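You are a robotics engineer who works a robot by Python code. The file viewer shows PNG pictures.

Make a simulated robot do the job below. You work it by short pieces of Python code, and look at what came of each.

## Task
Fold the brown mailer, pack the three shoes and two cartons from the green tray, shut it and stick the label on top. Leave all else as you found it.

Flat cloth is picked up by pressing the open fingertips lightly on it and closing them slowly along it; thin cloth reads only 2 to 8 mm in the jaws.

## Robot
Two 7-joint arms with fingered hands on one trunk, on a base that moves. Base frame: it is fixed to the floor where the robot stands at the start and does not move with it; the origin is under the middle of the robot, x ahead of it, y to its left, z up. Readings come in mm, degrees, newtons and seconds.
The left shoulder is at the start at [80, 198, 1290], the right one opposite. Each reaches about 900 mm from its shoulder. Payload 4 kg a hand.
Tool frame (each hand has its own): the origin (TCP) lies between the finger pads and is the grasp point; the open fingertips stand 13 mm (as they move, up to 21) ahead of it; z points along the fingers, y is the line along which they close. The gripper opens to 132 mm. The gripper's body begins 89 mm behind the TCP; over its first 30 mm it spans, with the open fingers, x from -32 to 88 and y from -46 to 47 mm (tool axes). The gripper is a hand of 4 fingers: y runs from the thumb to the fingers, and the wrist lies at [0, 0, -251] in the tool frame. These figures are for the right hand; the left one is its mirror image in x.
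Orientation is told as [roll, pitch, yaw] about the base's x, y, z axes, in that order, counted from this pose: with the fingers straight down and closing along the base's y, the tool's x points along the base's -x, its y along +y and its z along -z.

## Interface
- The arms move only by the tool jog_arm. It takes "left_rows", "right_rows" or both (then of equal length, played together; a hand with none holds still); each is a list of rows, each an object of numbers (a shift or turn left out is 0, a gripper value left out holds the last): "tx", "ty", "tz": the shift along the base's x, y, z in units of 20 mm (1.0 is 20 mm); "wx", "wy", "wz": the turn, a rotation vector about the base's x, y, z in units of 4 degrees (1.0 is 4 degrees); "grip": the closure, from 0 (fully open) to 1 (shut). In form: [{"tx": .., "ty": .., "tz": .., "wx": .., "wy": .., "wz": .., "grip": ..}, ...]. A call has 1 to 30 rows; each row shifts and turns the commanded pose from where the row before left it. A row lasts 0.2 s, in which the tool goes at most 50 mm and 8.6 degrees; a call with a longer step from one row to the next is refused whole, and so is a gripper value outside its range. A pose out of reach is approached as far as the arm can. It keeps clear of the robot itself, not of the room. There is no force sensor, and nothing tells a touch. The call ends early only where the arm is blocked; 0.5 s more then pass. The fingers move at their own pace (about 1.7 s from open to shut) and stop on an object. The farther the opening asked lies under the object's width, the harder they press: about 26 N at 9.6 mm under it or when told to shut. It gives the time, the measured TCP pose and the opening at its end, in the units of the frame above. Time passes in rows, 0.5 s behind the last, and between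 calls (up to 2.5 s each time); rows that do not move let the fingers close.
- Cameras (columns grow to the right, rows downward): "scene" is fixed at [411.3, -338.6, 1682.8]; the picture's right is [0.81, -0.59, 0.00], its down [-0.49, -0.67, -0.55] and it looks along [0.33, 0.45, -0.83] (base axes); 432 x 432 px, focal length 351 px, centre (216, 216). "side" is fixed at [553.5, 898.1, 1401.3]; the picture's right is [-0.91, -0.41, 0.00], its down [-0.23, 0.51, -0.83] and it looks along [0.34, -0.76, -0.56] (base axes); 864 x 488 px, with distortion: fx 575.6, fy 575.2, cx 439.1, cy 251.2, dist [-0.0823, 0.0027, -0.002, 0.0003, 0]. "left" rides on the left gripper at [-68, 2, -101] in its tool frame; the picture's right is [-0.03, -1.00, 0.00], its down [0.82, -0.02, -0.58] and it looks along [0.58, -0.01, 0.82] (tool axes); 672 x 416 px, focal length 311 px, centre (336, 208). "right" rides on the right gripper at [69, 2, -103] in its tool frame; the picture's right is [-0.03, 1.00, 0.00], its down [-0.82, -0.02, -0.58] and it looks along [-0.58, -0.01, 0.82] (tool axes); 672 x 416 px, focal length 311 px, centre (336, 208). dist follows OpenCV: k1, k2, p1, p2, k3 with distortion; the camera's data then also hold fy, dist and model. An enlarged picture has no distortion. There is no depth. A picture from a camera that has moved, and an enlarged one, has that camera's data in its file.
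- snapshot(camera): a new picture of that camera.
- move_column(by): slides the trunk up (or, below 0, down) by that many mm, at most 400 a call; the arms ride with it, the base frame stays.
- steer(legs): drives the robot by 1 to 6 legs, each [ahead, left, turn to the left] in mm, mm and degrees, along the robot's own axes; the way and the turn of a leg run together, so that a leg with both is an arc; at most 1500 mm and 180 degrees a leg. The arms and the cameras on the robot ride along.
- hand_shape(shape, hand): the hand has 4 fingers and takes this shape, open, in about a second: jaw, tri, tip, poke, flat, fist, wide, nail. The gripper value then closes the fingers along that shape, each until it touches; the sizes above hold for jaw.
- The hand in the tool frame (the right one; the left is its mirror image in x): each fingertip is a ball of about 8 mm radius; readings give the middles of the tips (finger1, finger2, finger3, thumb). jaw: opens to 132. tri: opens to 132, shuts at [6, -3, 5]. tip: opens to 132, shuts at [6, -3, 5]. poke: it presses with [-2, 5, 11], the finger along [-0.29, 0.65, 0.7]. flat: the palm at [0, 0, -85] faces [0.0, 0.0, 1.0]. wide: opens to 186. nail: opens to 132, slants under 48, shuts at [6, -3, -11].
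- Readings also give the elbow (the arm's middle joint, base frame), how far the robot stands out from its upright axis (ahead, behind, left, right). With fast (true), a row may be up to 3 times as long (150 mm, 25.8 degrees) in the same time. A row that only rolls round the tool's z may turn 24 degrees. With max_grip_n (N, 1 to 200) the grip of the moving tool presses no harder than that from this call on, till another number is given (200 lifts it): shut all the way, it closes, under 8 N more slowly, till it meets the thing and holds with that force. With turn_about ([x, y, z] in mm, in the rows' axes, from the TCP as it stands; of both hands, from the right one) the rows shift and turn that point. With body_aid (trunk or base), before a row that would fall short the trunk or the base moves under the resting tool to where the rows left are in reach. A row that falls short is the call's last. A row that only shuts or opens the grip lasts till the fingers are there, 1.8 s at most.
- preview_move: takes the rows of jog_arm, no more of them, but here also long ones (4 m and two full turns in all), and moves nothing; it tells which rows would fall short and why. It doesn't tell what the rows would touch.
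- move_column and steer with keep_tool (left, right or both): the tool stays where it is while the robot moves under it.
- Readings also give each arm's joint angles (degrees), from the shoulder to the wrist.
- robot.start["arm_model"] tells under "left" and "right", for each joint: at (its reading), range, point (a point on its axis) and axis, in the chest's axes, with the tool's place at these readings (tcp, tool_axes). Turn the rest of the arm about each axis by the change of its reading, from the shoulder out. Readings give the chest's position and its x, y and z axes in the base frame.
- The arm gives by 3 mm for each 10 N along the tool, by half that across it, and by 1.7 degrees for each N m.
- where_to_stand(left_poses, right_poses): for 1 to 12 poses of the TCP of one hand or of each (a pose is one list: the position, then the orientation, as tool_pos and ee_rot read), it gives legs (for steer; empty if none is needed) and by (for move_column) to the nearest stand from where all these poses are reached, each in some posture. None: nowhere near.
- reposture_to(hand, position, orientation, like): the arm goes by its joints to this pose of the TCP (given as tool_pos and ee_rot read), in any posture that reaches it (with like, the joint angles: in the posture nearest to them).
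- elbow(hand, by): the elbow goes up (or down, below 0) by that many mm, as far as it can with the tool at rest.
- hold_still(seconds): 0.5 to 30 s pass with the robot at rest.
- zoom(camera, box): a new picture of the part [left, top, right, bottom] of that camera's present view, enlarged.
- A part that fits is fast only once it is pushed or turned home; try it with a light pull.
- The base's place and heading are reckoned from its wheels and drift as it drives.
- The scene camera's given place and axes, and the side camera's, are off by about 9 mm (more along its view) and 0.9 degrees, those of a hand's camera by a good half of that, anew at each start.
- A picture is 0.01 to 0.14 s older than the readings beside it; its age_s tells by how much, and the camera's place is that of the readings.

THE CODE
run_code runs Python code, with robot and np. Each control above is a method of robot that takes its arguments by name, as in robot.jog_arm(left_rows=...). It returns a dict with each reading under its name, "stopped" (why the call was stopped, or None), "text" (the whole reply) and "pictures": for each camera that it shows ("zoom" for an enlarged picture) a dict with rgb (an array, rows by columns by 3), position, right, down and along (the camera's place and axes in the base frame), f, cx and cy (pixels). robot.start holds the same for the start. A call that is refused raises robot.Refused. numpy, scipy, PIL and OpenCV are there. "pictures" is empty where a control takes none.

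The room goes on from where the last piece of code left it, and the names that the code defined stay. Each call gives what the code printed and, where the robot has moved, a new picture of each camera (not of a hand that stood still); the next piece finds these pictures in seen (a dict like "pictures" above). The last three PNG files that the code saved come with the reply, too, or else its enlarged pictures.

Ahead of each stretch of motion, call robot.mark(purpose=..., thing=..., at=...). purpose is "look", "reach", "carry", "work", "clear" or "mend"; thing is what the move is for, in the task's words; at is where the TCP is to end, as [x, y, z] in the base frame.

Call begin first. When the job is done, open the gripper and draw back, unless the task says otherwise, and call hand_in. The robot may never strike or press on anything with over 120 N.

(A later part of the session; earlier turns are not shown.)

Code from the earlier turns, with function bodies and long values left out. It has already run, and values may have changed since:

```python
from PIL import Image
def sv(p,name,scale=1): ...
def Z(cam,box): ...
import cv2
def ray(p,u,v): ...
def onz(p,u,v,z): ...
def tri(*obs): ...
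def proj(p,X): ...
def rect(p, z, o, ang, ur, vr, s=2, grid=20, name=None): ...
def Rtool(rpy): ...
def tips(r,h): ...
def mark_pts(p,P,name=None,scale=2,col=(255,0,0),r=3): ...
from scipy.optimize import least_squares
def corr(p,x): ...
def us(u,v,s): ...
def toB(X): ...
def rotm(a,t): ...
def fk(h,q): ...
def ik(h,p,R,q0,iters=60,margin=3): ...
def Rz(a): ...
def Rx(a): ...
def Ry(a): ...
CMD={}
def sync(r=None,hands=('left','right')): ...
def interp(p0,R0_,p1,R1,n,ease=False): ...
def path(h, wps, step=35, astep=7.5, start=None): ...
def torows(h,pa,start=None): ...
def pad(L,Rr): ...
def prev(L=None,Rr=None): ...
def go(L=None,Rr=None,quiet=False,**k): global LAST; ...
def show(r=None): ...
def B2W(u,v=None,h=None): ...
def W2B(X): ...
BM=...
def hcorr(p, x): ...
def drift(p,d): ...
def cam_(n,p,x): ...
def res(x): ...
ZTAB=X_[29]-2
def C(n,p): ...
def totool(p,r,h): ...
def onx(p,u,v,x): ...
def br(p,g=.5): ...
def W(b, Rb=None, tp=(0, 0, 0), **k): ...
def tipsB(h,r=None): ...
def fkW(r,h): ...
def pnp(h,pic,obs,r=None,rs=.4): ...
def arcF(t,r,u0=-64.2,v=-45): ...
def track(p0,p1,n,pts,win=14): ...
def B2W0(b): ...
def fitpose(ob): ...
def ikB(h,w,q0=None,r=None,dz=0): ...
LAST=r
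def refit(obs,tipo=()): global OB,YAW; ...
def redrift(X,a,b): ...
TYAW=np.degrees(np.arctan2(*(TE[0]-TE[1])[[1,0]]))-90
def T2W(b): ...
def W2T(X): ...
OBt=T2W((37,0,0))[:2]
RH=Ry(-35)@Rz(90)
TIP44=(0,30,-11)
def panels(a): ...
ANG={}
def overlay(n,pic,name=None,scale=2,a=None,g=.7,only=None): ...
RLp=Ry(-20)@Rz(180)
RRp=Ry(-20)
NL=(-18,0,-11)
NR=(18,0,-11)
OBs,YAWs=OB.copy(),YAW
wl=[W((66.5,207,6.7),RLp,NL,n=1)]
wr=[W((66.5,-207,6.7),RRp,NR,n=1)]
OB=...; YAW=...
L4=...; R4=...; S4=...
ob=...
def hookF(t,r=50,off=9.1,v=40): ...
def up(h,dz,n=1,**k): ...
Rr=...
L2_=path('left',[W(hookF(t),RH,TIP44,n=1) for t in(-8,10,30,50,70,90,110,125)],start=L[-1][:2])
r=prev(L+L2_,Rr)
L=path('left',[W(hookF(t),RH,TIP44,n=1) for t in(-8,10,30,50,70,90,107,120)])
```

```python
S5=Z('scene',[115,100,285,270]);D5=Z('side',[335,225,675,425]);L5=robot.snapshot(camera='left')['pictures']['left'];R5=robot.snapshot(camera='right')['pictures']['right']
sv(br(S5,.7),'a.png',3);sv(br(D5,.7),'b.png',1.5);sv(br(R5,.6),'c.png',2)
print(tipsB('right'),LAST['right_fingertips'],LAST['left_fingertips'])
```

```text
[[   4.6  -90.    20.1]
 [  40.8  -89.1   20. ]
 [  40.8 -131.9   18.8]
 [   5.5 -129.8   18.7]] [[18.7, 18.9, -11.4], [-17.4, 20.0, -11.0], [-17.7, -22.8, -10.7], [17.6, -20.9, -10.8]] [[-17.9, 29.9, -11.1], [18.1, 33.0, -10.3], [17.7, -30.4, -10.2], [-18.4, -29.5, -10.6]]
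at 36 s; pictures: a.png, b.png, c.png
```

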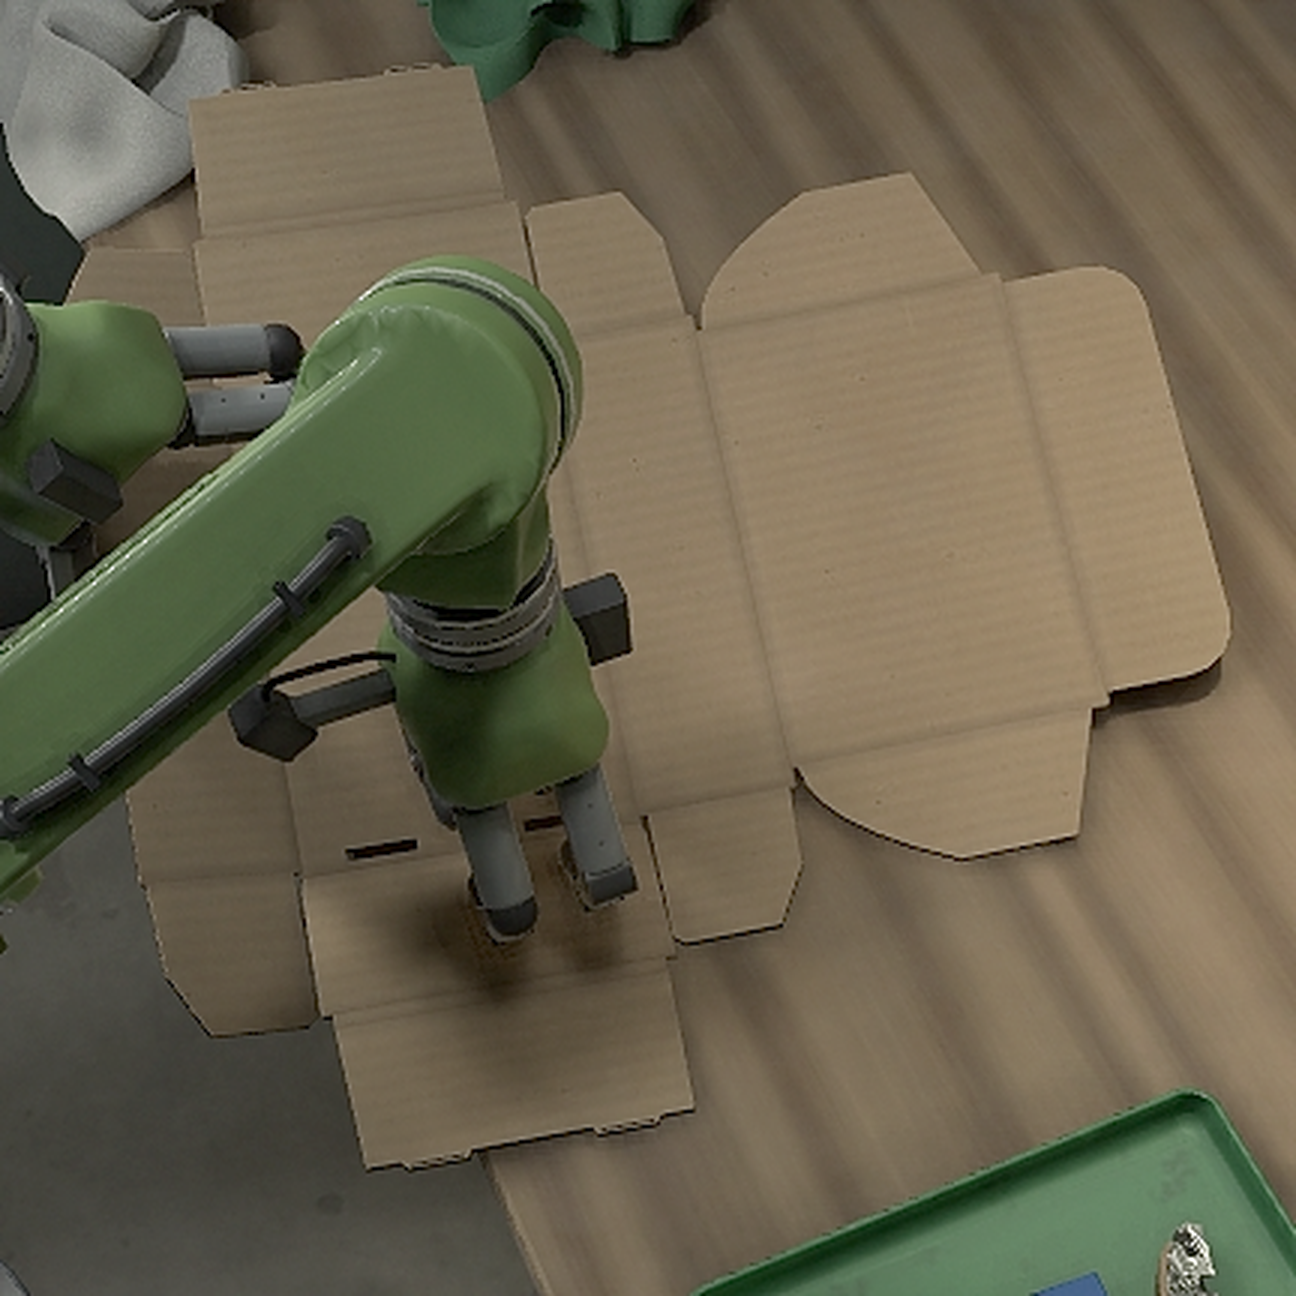

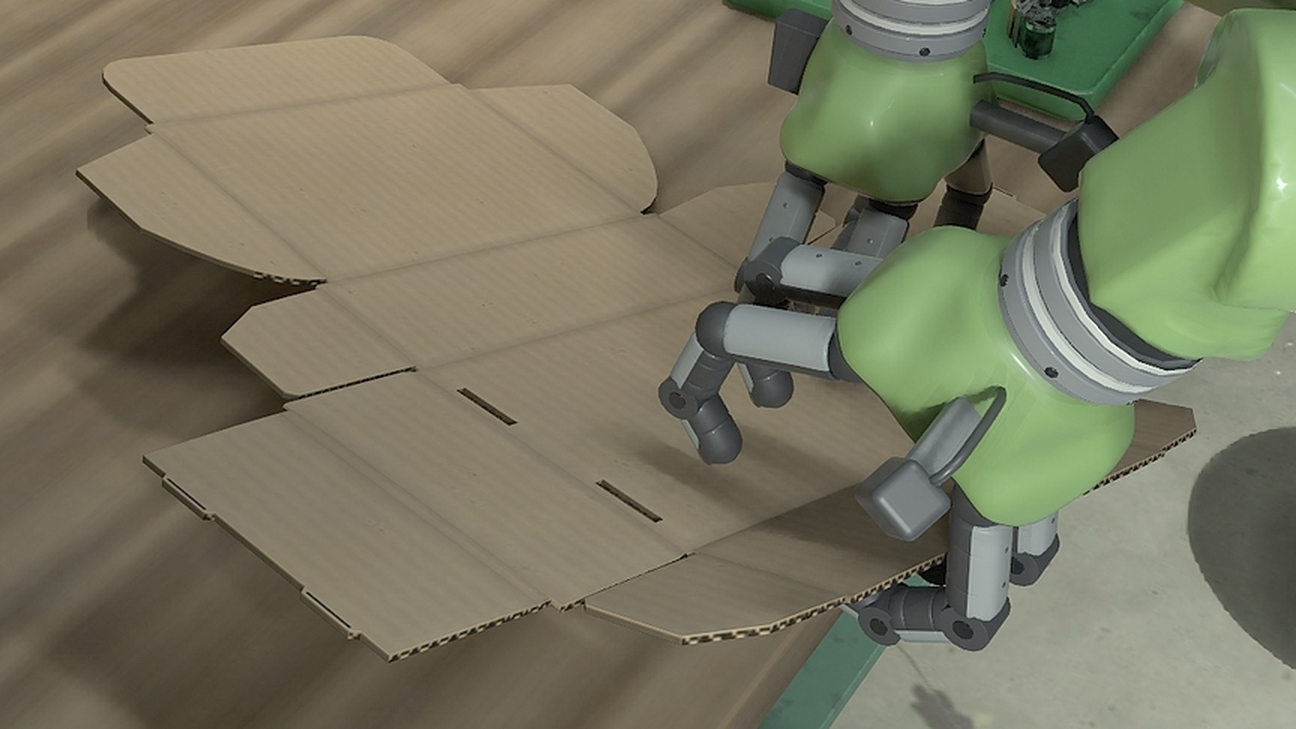

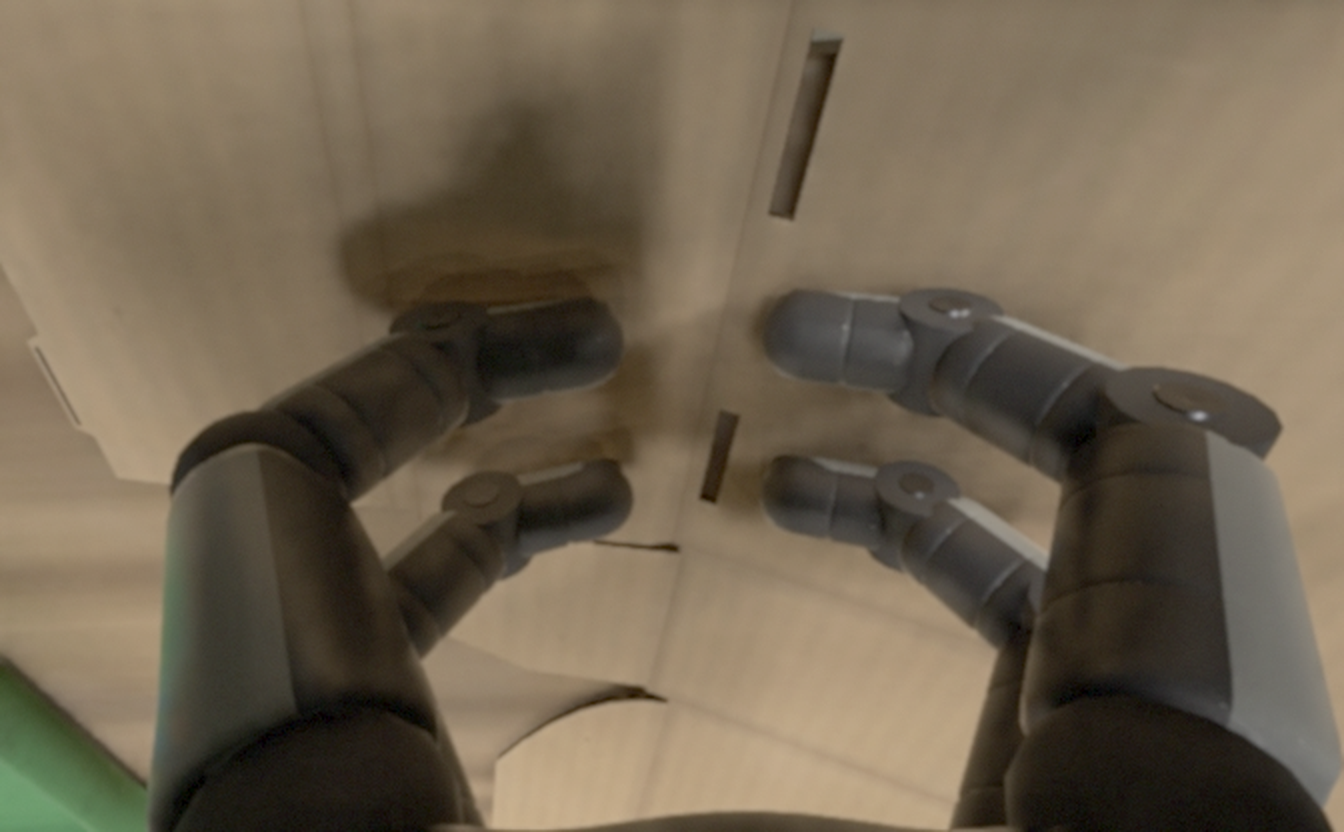

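```python
def frames(a):
    g=lambda k:a.get(k,0.)
    def H(p,ax,t):
        R=rotm(np.array(ax,float),np.radians(t));p=np.array([p[0],p[1],1.1]);M=np.eye(4);M[:3,:3]=R;M[:3,3]=p-R@p;return M
    o={'base':np.eye(4)};o['F']=H((-66,0),(0,1,0),g('F'));o['B']=H((66,0),(0,-1,0),g('B'));o['lid']=o['B']@H((129,0),(0,-1,0),g('lid'));o['T']=o['lid']@H((257.5,0),(0,-1,0),g('T'))
    for s,n in((1,'L'),(-1,'R')):
        o['eF'+n]=o['F']@H((0,s*104.5),(s,0,0),g('eF'+n));o['eB'+n]=o['B']@H((0,s*104.5),(s,0,0),g('eB'+n));o['d'+n]=o['lid']@H((0,s*96),(s,0,0),g('d'+n))
        o['S'+n]=H((0,s*107),(s,0,0),g('S'+n));o['s'+n]=o['S'+n]@H((0,s*171),(s,0,0),g('I'+n)/2);o['I'+n]=o['s'+n]@H((0,s*177),(s,0,0),g('I'+n)/2)
    return o
def pt(a,pan,b): return (frames(a)[pan]@np.array([b[0],b[1],b[2] if len(b)>2 else 1.6,1]))[:3]
TILT=np.zeros(3)  # roll, pitch, lift of the floor panel
def P2W(X,tilt=None,ob=None,yaw=None):
    t=TILT if tilt is None else tilt
    return np.r_[OB if ob is None else ob,ZTAB+t[2]]+Rz(YAW if yaw is None else yaw)@Ry(t[1])@Rx(t[0])@X
def fit(obs,keys,pose=True,tilt=False,apply=True):
    global OB,YAW,TILT
    cams={id(p):C(n,p) for n,p,_,_,_ in obs}
    def un(y):
        a=dict(ANG);a.update(zip(keys,y[6:]));return a
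    y0=np.r_[OB,YAW,TILT if tilt else np.zeros(3),[ANG.get(k,0.) for k in keys]]
    def f(y):
        a=un(y);r=[];F=frames(a)
        for n,p,pan,b,uv in obs:
            q=cams[id(p)];X=P2W((F[pan]@np.array([b[0],b[1],b[2] if len(b)>2 else 1.6,1]))[:3],y[3:6],y[:2],y[2]);r+=list((proj(q,X)[0]-uv)*np.linalg.norm(X-q['position'])/q['f'])
        return np.r_[r,(y[:3]-y0[:3])*(0.01 if pose else 100),(y[3:6]-y0[3:6])*(0.01 if tilt else 100),(y[6:]-y0[6:])*.005]
    o=least_squares(f,y0,loss='soft_l1',f_scale=1.5);y=o.x
    print('T',W2T(np.r_[y[:2],ZTAB])[:2],'yaw-T %.1f'%(y[2]-TYAW),'tilt',y[3:6],{k:round(float(v),1) for k,v in zip(keys,y[6:])});print('res',np.hypot(*o.fun[:2*len(obs)].reshape(-1,2).T))
    if apply: OB=y[:2].copy();YAW=y[2];TILT=y[3:6].copy();ANG.update(un(y))
def O(n,p,s,items): return [(n,p,pan,BM[b] if isinstance(b,str) else b,us(*uv,s)) for pan,b,uv in items]
def overlay(n,pic,name=None,scale=2,a=None,g=.7,only=None):
    p=C(n,pic);im=cv2.resize(br(pic,g)['rgb'],None,fx=scale,fy=scale,interpolation=cv2.INTER_CUBIC)
    for k,P in panels(ANG if a is None else a).items():
        if only and k not in only: continue
        for i in range(len(P)):
            Xs=np.array([P2W(P[i]+(P[(i+1)%len(P)]-P[i])*t) for t in np.linspace(0,1,6)])
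            if ((Xs-p['position'])@p['along']).min()<15: continue
            q=(proj(p,Xs)+.5)*scale-.5
            if np.abs(q).max()<2e4: cv2.polylines(im,[(q*16).round().astype(np.int32)],False,(255,0,0),1,cv2.LINE_AA,4)
    if name: Image.fromarray(im).save(name)
    return im
OBf,YAWf=OB.copy(),YAW
ANG['F']=45
ob=O('scene',S5,3,[('IL','Lin_f',(190,100)),('IL','Lin_b',(473,68)),('eBL','earLb',(621,192)),('dL','lidL',(909,173)),('dR','lidR',(1078,834)),('eBR','earRb',(781,924)),('IR','Rin_b',(694,1108)),('IR','Rin_f',(366,1168)),('eFR','earRf',(212,1035)),('base','slotRf',(381,850)),('base','cRb',(646,817)),('base','cRf',(298,874)),('F',(-129,-105),(140,886)),('lid',(257.5,96),(999,273)),('lid',(257.5,-96),(1108,706))])
ob+=O('side',D5,1.5,[('IL','Lin_f',(388,657)),('IL','Lin_b',(143,457)),('eBL','earLb',(222,338)),('dL','lidL',(77,171)),('dR','lidR',(572,85)),('base','slotLf',(629,501)),('base','slotLb',(487,407)),('base','cLb',(415,369)),('base','cLf',(690,554)),('eFL','earLf',(683,639)),('eFR','earRf',(1192,410))])
ob+=O('left',L5,2,[('F',(-129,105),(348,88)),('base','slotLf',(885,122)),('base','slotLb',(1051,149))])
ob+=O('right',R5,2,[('base','slotRb',(719,456)),('base','cRb',(679,548))])
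fit(ob,['F','SR','IR','SL','B','lid','eFL','eFR','eBR','dR'],tilt=True)
for k,P in panels(ANG).items():
    if k in('base','F','eFR','IR','SR','IL','dR'): print(k,[W2T(P2W(X)).round().tolist() for X in P[:6]])
print(W2T(tips(LAST,'left')),W2T(tips(LAST,'right')))
```

```text
T [66.7  0.1] yaw-T -11.2 tilt [18.   3.2 36.8] {'F': 18.0, 'SR': 7.0, 'IR': 20.2, 'SL': -0.7, 'B': 4.8, 'lid': 2.1, 'eFL': -1.7, 'eFR': -0.6, 'eBR': 18.0, 'dR': 9.5}
res [0.5 0.3 0.6 0.8 0.9 0.3 0.1 0.6 0.6 0.3 0.9 0.8 0.8 1.5 1.1 0.8 1.  0.7 1.  0.5 0.3 0.4 0.9 1.7 0.1 0.3 2.5 1.9 1.8 2.9 2. ]
base [[-19.0, -87.0, 9.0], [110.0, -113.0, 1.0], [153.0, 86.0, 67.0], [24.0, 112.0, 74.0]]
F [[-19.0, -85.0, 9.0], [23.0, 110.0, 74.0], [-36.0, 116.0, 96.0], [-55.0, 28.0, 67.0], [-48.0, 25.0, 63.0], [-47.0, 17.0, 60.0]]
IL [[40.0, 177.0, 95.0], [165.0, 152.0, 88.0], [174.0, 210.0, 106.0], [162.0, 212.0, 107.0], [160.0, 216.0, 108.0], [139.0, 220.0, 109.0]]
eFR [[-21.0, -84.0, 10.0], [-33.0, -138.0, -8.0], [-37.0, -141.0, -8.0], [-73.0, -138.0, 5.0], [-81.0, -113.0, 18.0], [-76.0, -79.0, 30.0]]
dR [[175.0, -117.0, 6.0], [176.0, -129.0, 5.0], [182.0, -142.0, 4.0], [195.0, -160.0, 2.0], [217.0, -182.0, 2.0], [261.0, -192.0, 4.0]]
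SR [[-21.0, -87.0, 9.0], [111.0, -113.0, 1.0], [98.0, -174.0, -11.0], [-34.0, -148.0, -4.0]]
IR [[-31.0, -155.0, -4.0], [93.0, -179.0, -11.0], [79.0, -238.0, -1.0], [67.0, -235.0, -0.0], [65.0, -238.0, 0.0], [43.0, -234.0, 2.0]]
[[-12.4  65.6  46.5]
 [-15.6  29.7  44. ]
 [ 36.6  28.5  79.9]
 [ 36.7  64.6  79.8]] [[  41.4  -87.    20.1]
 [  77.6  -86.3   20. ]
 [  77.3 -129.1   18.8]
 [  42.1 -126.8   18.7]]
at 36 s; pictures: none, as the robot has not moved
```

```python
OB=T2W((66.5,5,0))[:2];YAW=TYAW-11.2;TILT=np.zeros(3);ANG={}
p0,Rc=CMD['right'];R90=Rz(90)
L=path('left',[W((-105,45,15),RH,TIP44,n=3),W((-116,50,-13),RH,TIP44,n=3)])
Rr=path('right',[dict(n=5),up('right',25,n=2),W((52,-45,45),R90,g=.24,n=11)])
r=prev(L,Rr)
if 'every row is in reach' in r['text']:
    robot.mark(purpose='mend',thing='brown mailer blank',at=Rr[-1][0].tolist())
    go(L,Rr)
    L6=robot.snapshot(camera='left')['pictures']['left'];S6=Z('scene',[115,100,285,270]);D6=Z('side',[335,260,700,488])
    overlay('left',L6,'a.png');overlay('scene',S6,'b.png',3);overlay('side',D6,'c.png',1.5);
```

```text
every row is in reach
left fingertips at the last pose, as now bent (base frame): [[629.0, 420.0, 808.0], [613.0, 388.0, 807.0], [660.0, 367.0, 842.0], [674.0, 400.0, 842.0]]
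right fingertips at the last pose, as now bent (base frame): [[711.0, 242.0, 876.0], [725.0, 275.0, 877.0], [763.0, 258.0, 877.0], [748.0, 226.0, 877.0]]
left B [-84.4  49.1  -3.5] err [ 0.3 -1.1  1.3] aerr 0.4 gap 42.9 q [-20, -39, 38, 103, 19, -81, -149]
right B [ 51.7 -44.6  45.9] err [-0.1  0.5  0.9] aerr 0.2 gap 99.6 q [-19, 11, 55, 36, 134, 128, -15]
t 40.4 chest z 1288.6
at 40 s; pictures: scene, right, left, side, a.png, b.png, c.png
```

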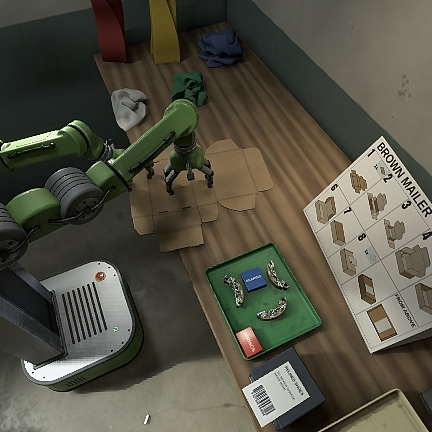

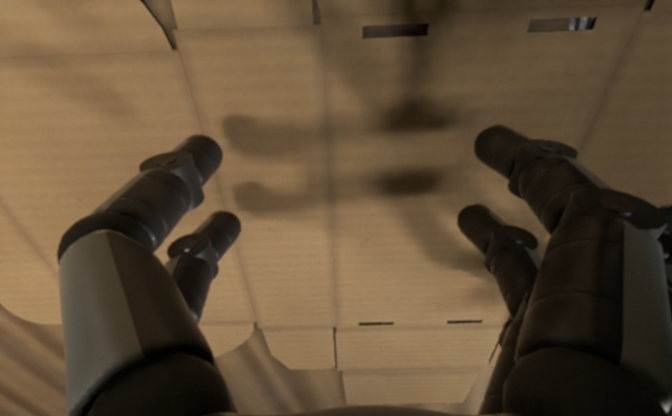

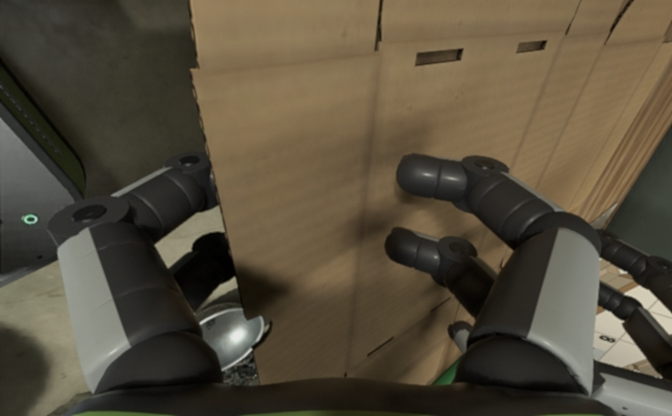

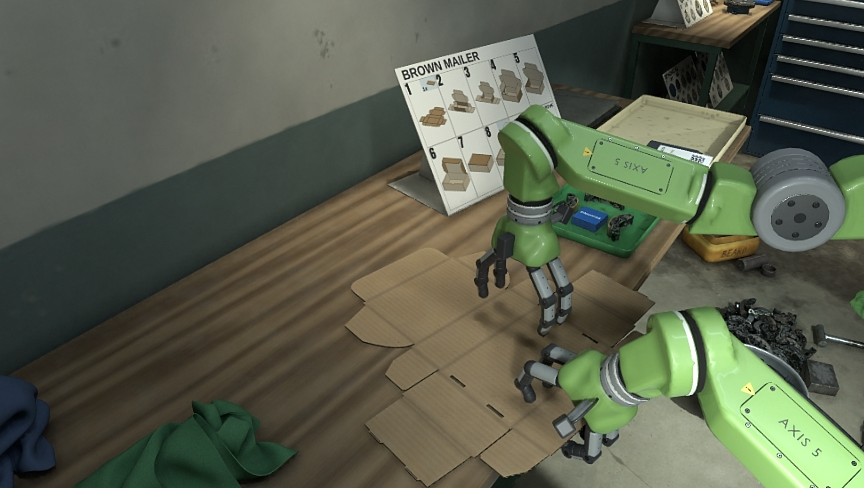

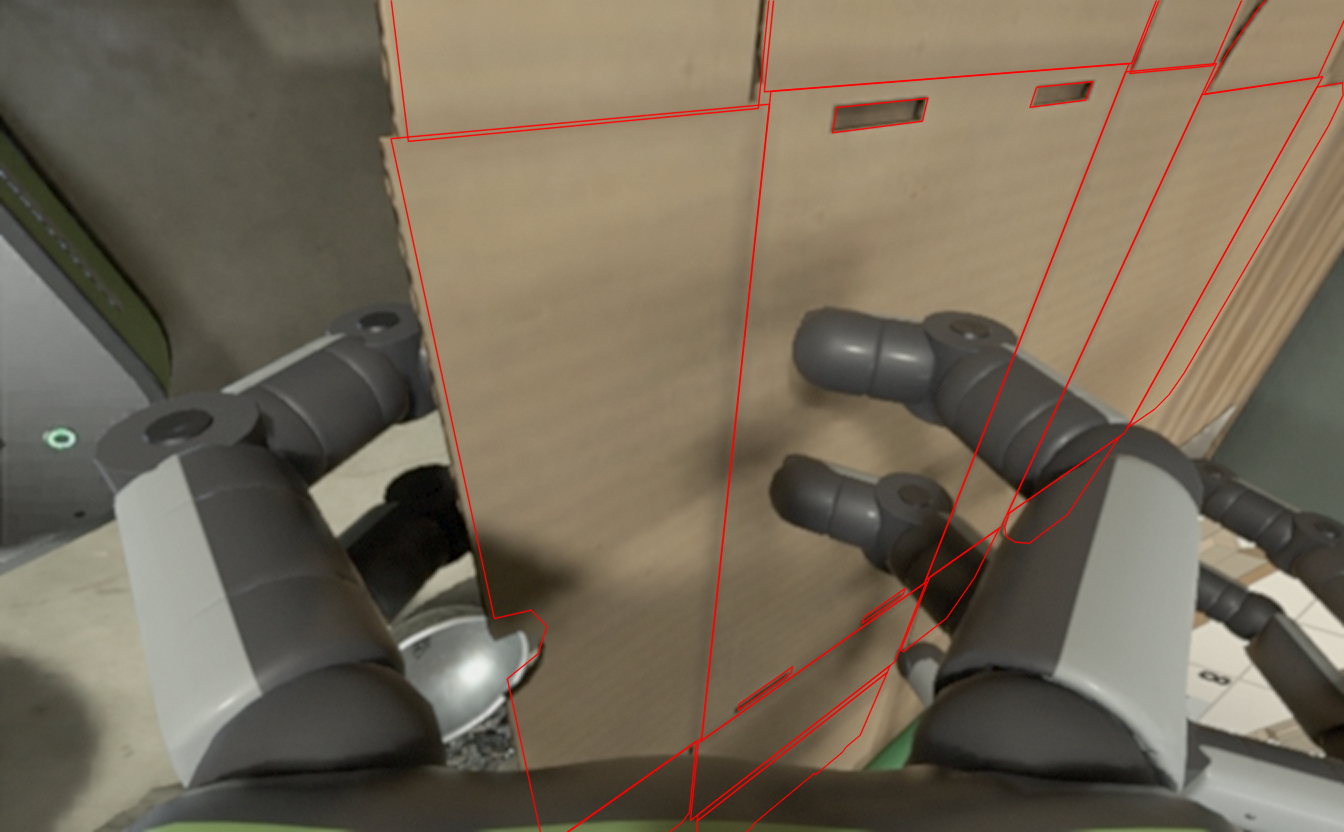

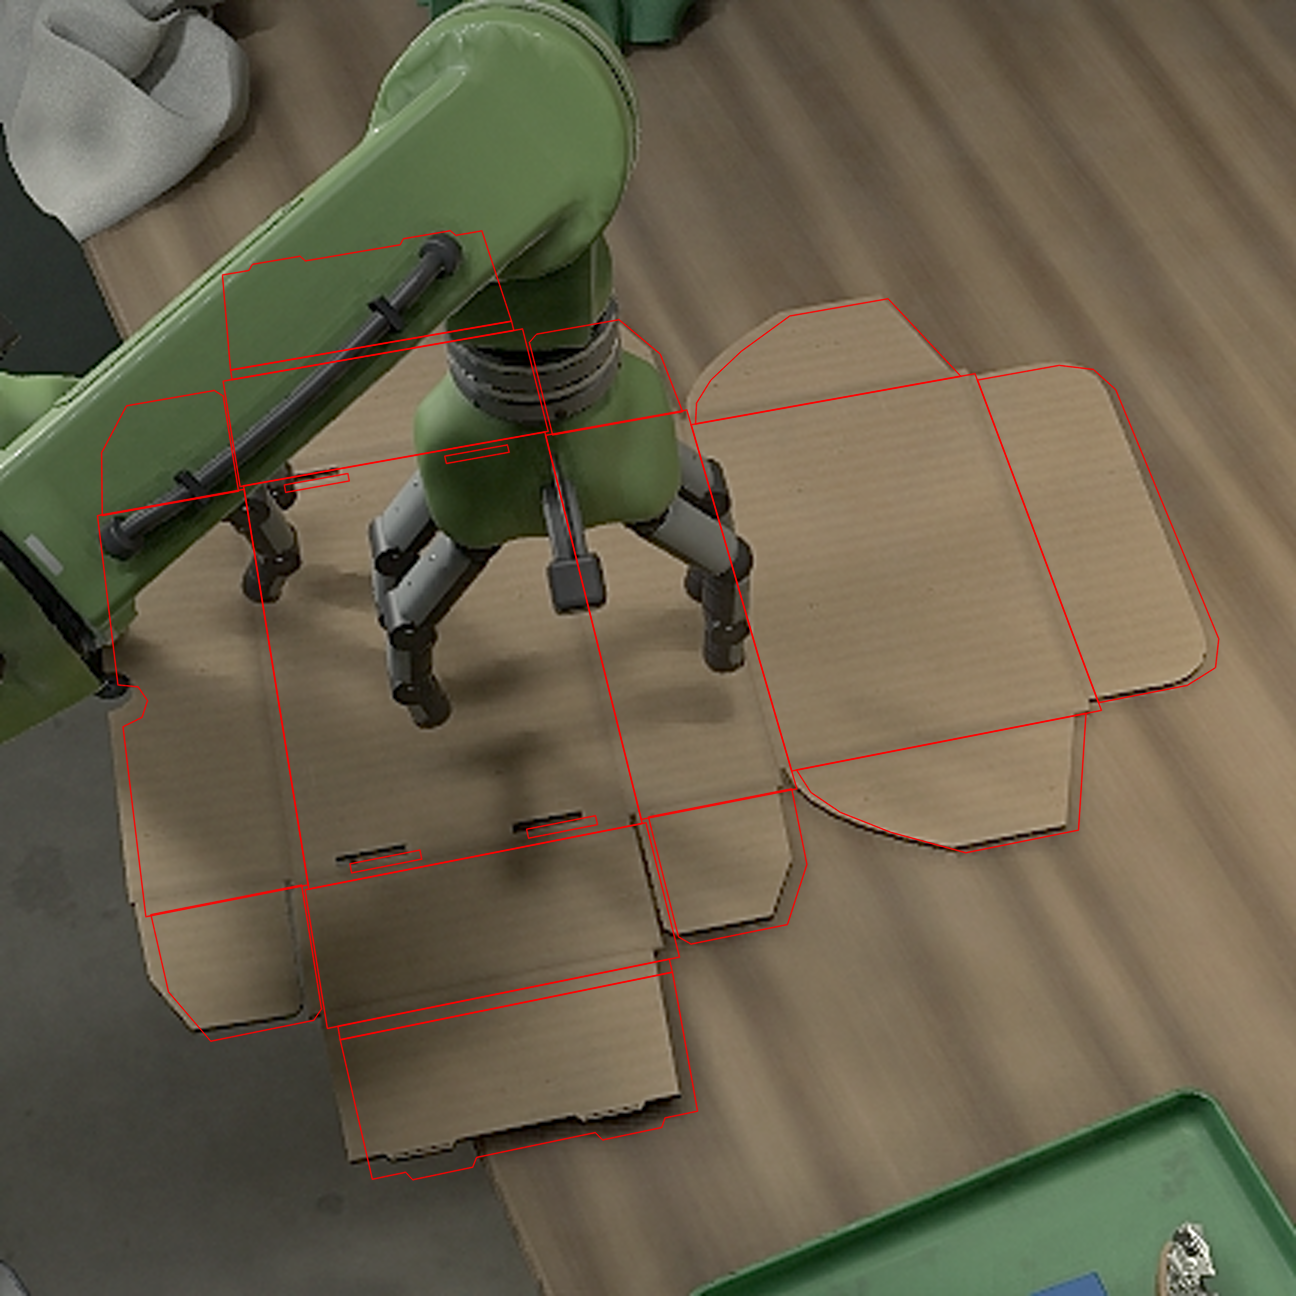

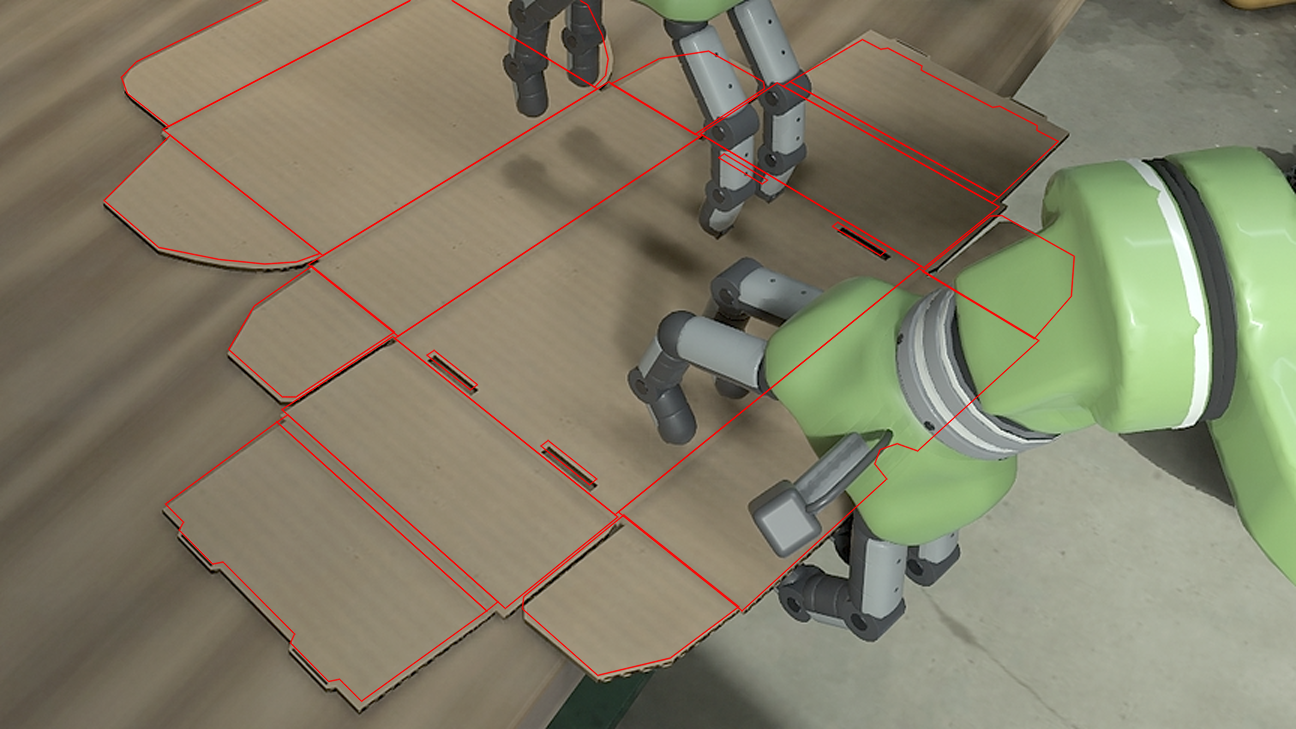

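```python
R6=robot.snapshot(camera='right')['pictures']['right']
ob=O('scene',S6,3,[('dL','lidL',(884,294)),('dR','lidR',(1066,825)),('eBR','earRb',(774,915)),('IR','Rin_b',(681,1095)),('IR','Rin_f',(349,1160)),('eFR','earRf',(193,1029)),('base','slotRf',(371,855)),('base','slotRb',(547,824)),('base','cRb',(633,816)),('SR',(67.5,-171),(663,948)),('F',(-129,-105),(129,903))])
ob+=O('side',D6,1.5,[('IL','Lin_f',(359,710)),('IL','Lin_b',(163,508)),('eBL','earLb',(227,355)),('dL','lidL',(103,203)),('base','slotLf',(568,468)),('base','slotLb',(451,374)),('base','cLb',(395,338)),('eFL','earLf',(598,678)),('IR','Rin_f',(1068,133)),('IR','Rin_b',(866,31)),('base','slotRf',(862,243))])
ob+=O('left',L6,2,[('F',(-129,105),(385,138)),('base','slotLf',(880,114)),('base','slotLb',(1063,94))])
ob+=O('right',R6,1,[('base','slotRb',(395,31)),('base','slotRf',(562,24)),('base','slotLb',(376,324)),('base','slotLf',(464,321))])
fit(ob,['F','SR','IR','eBR','dR'])
Rr=path('right',[W((52,-45,20),R90,n=2),W((52,-45,10),R90,n=2)])
L=path('left',[W(hookF(t,v=50),RH,TIP44,n=1) for t in(0,12,26,40,55)])
print(W2B(CMD['left'][0]),W2B(L[0][0]));prev(L,Rr);
```

```text
T [63.   7.9] yaw-T -11.6 tilt [ 0. -0.  0.] {'F': 6.4, 'SR': 4.1, 'IR': 0.1, 'eBR': 4.8, 'dR': 3.4}
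res [2.2 0.  0.4 0.4 1.2 0.4 1.2 0.8 0.9 0.5 0.6 0.7 0.9 1.4 1.4 1.  1.3 0.5 1.2 0.2 2.7 1.1 2.1 2.8 2.7 1.5 2.2 2.2 1.9]
[-81.5  47.4  -4.8] [-85.1  50.    0.2]
every row is in reach
left fingertips at the last pose, as now bent (base frame): [[640.0, 418.0, 858.0], [625.0, 385.0, 858.0], [670.0, 365.0, 892.0], [685.0, 398.0, 892.0]]
right fingertips at the last pose, as now bent (base frame): [[672.0, 261.0, 825.0], [687.0, 294.0, 826.0], [793.0, 247.0, 826.0], [778.0, 214.0, 826.0]]
at 40 s; pictures: scene, side
```

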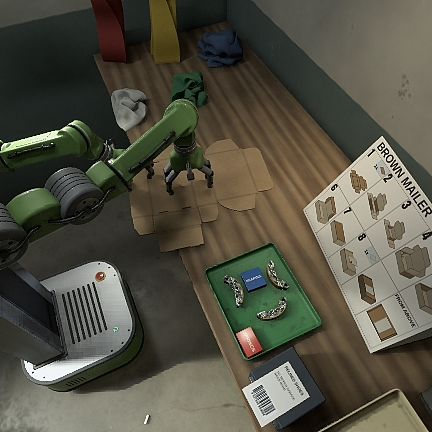

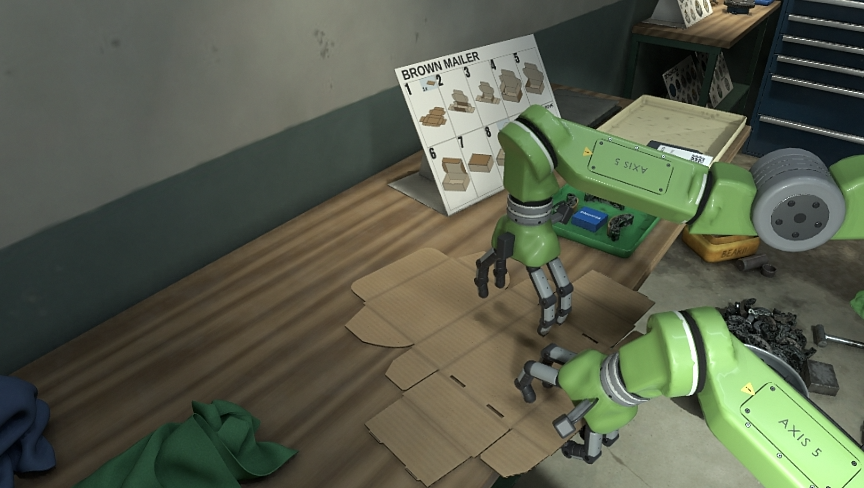

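```python
Rr=path('right',[W((52,-45,20),R90,n=2),W((52,-45,9.5),R90,n=2)])
L=path('left',[dict(n=4)]+[W(hookF(t,v=50),RH,TIP44,n=1) for t in(4,16,29,42,55)])
robot.mark(purpose='work',thing='front wall of the brown mailer',at=L[-1][0].tolist())
go(L,Rr);ANG['F']=55
print(LAST['left_fingertips'])
overlay('left',robot.snapshot(camera='left')['pictures']['left'],'a.png');overlay('side',Z('side',[335,260,700,488]),'c.png',1.5);
```

```text
left B [-71.6  48.5  46.3] err [-0.9 -1.3  1.2] aerr 0.5 gap 44.5 q [-18, -39, 45, 106, 24, -91, -147]
right B [ 52.5 -43.1  18.4] err [1.2 1.5 8.9] aerr 1.0 gap 100.6 q [-19, 12, 50, 36, 138, 124, -12]
t 42.7 chest z 1288.8
[[-17.8, 31.7, -9.6], [18.6, 32.5, -11.0], [17.7, -30.4, -10.2], [-18.4, -29.5, -10.6]]
at 43 s; pictures: scene, right, left, side, a.png, c.png
```

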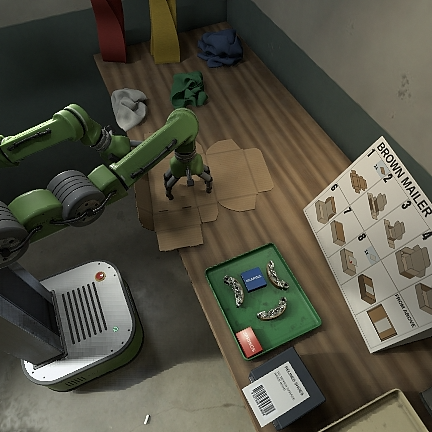

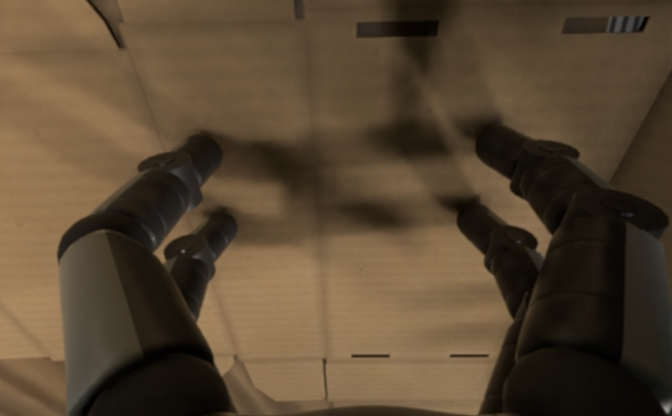

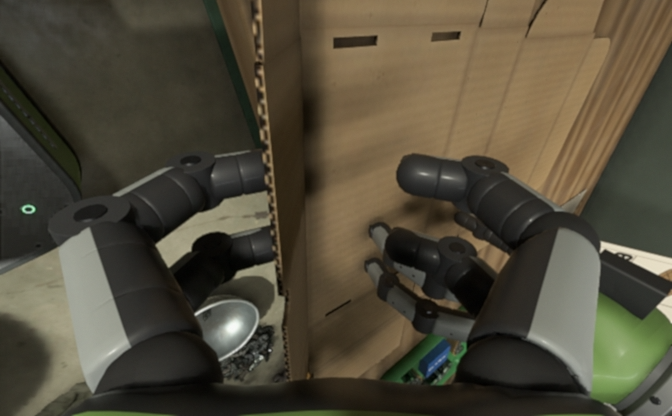

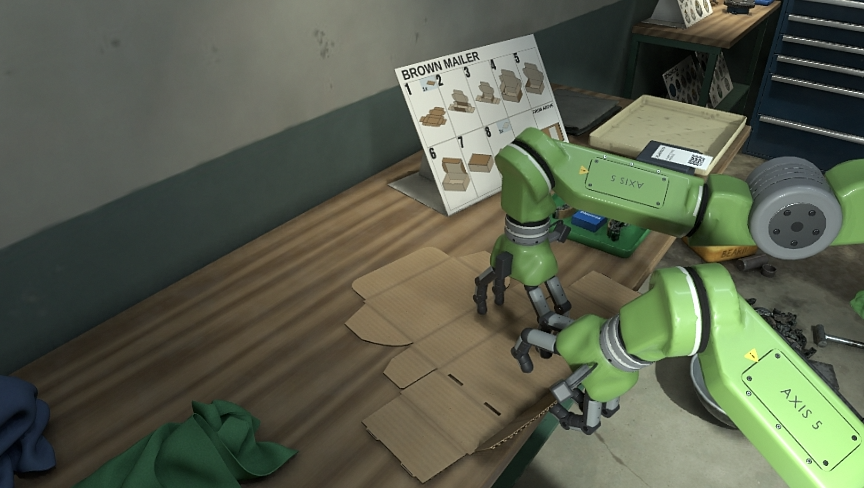

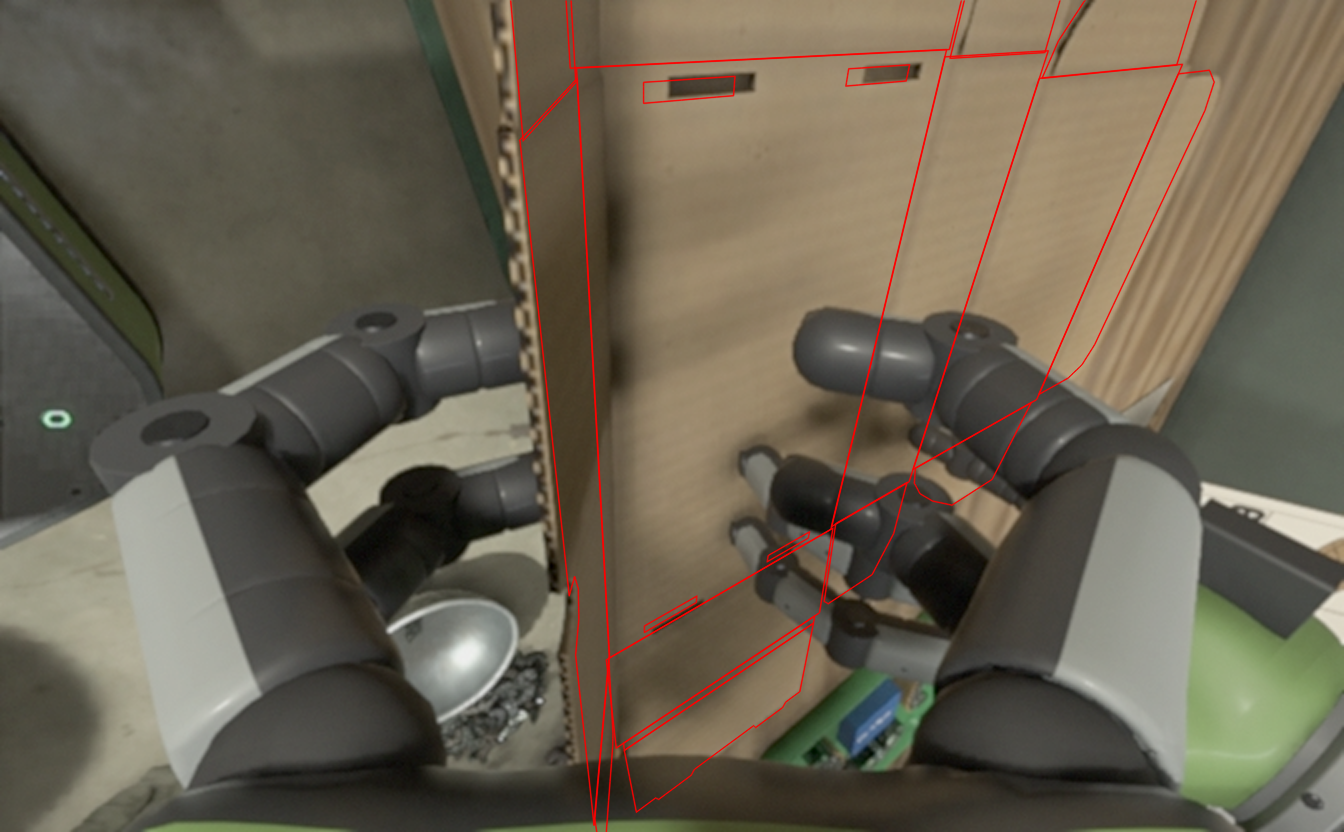

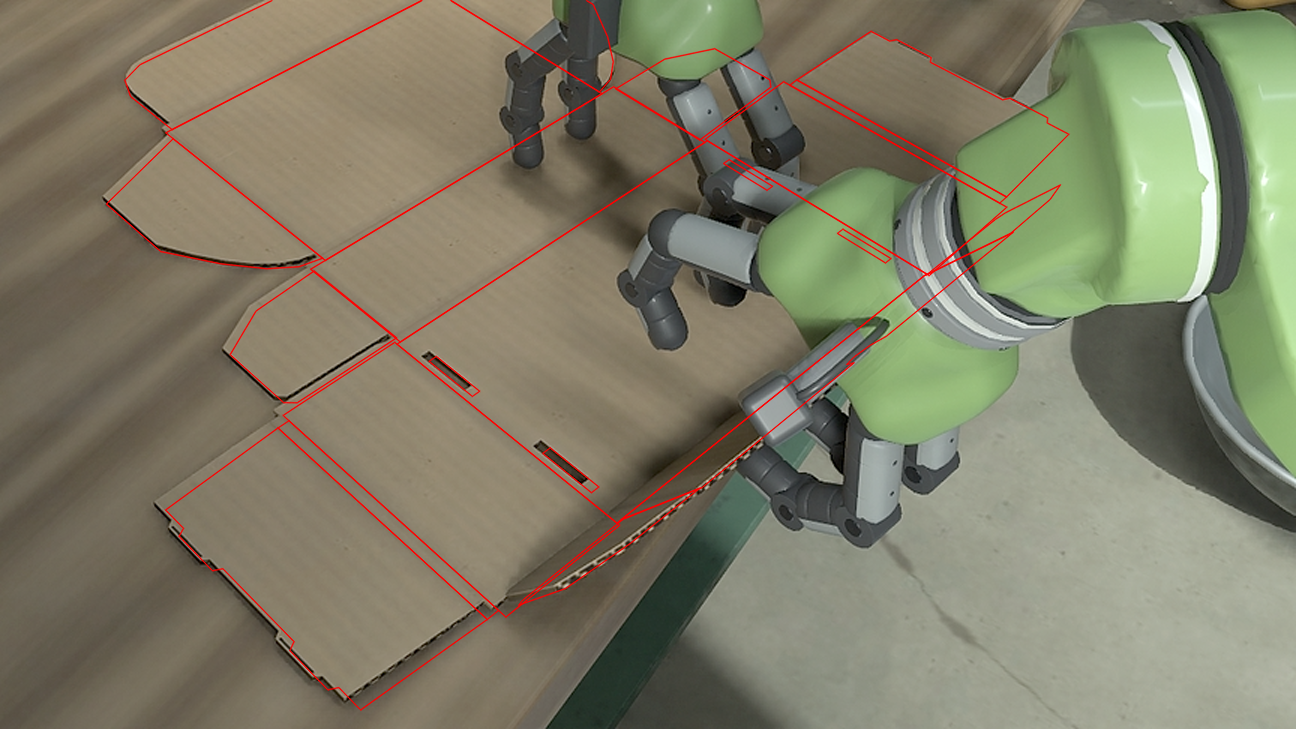

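```python
def hk(t,r=54,v=47,du=4): 
    b=hookF(t,r,v=v);return (b[0]+du,b[1],b[2])
L=path('left',[W(hk(t),RH,TIP44,n=1) for t in(68,82,96,110,122)])
go(L,path('right',[dict(n=5)]));ANG['F']=115
print(LAST['left_fingertips'])
L7=robot.snapshot(camera='left')['pictures']['left'];D7=Z('side',[335,260,700,488]);S7=Z('scene',[115,100,285,270]);overlay('left',L7,'a.png');overlay('side',D7,'c.png',1.5);overlay('scene',S7,'b.png',3);
```

```text
left B [-11.4  45.7  63.6] err [-1.6 -0.7  3.7] aerr 0.5 gap 42.9 q [-18, -27, 47, 95, 26, -96, -146]
right B [ 52.1 -42.9  16.6] err [0.9 1.9 7.1] aerr 0.4 gap 100.4 q [-20, 11, 50, 37, 138, 123, -10]
t 44.8 chest z 1288.8
[[-17.6, 28.8, -11.6], [18.1, 28.8, -12.0], [17.7, -30.4, -10.2], [-18.4, -29.5, -10.6]]
at 45 s; pictures: scene, left, side, a.png, c.png, b.png
```

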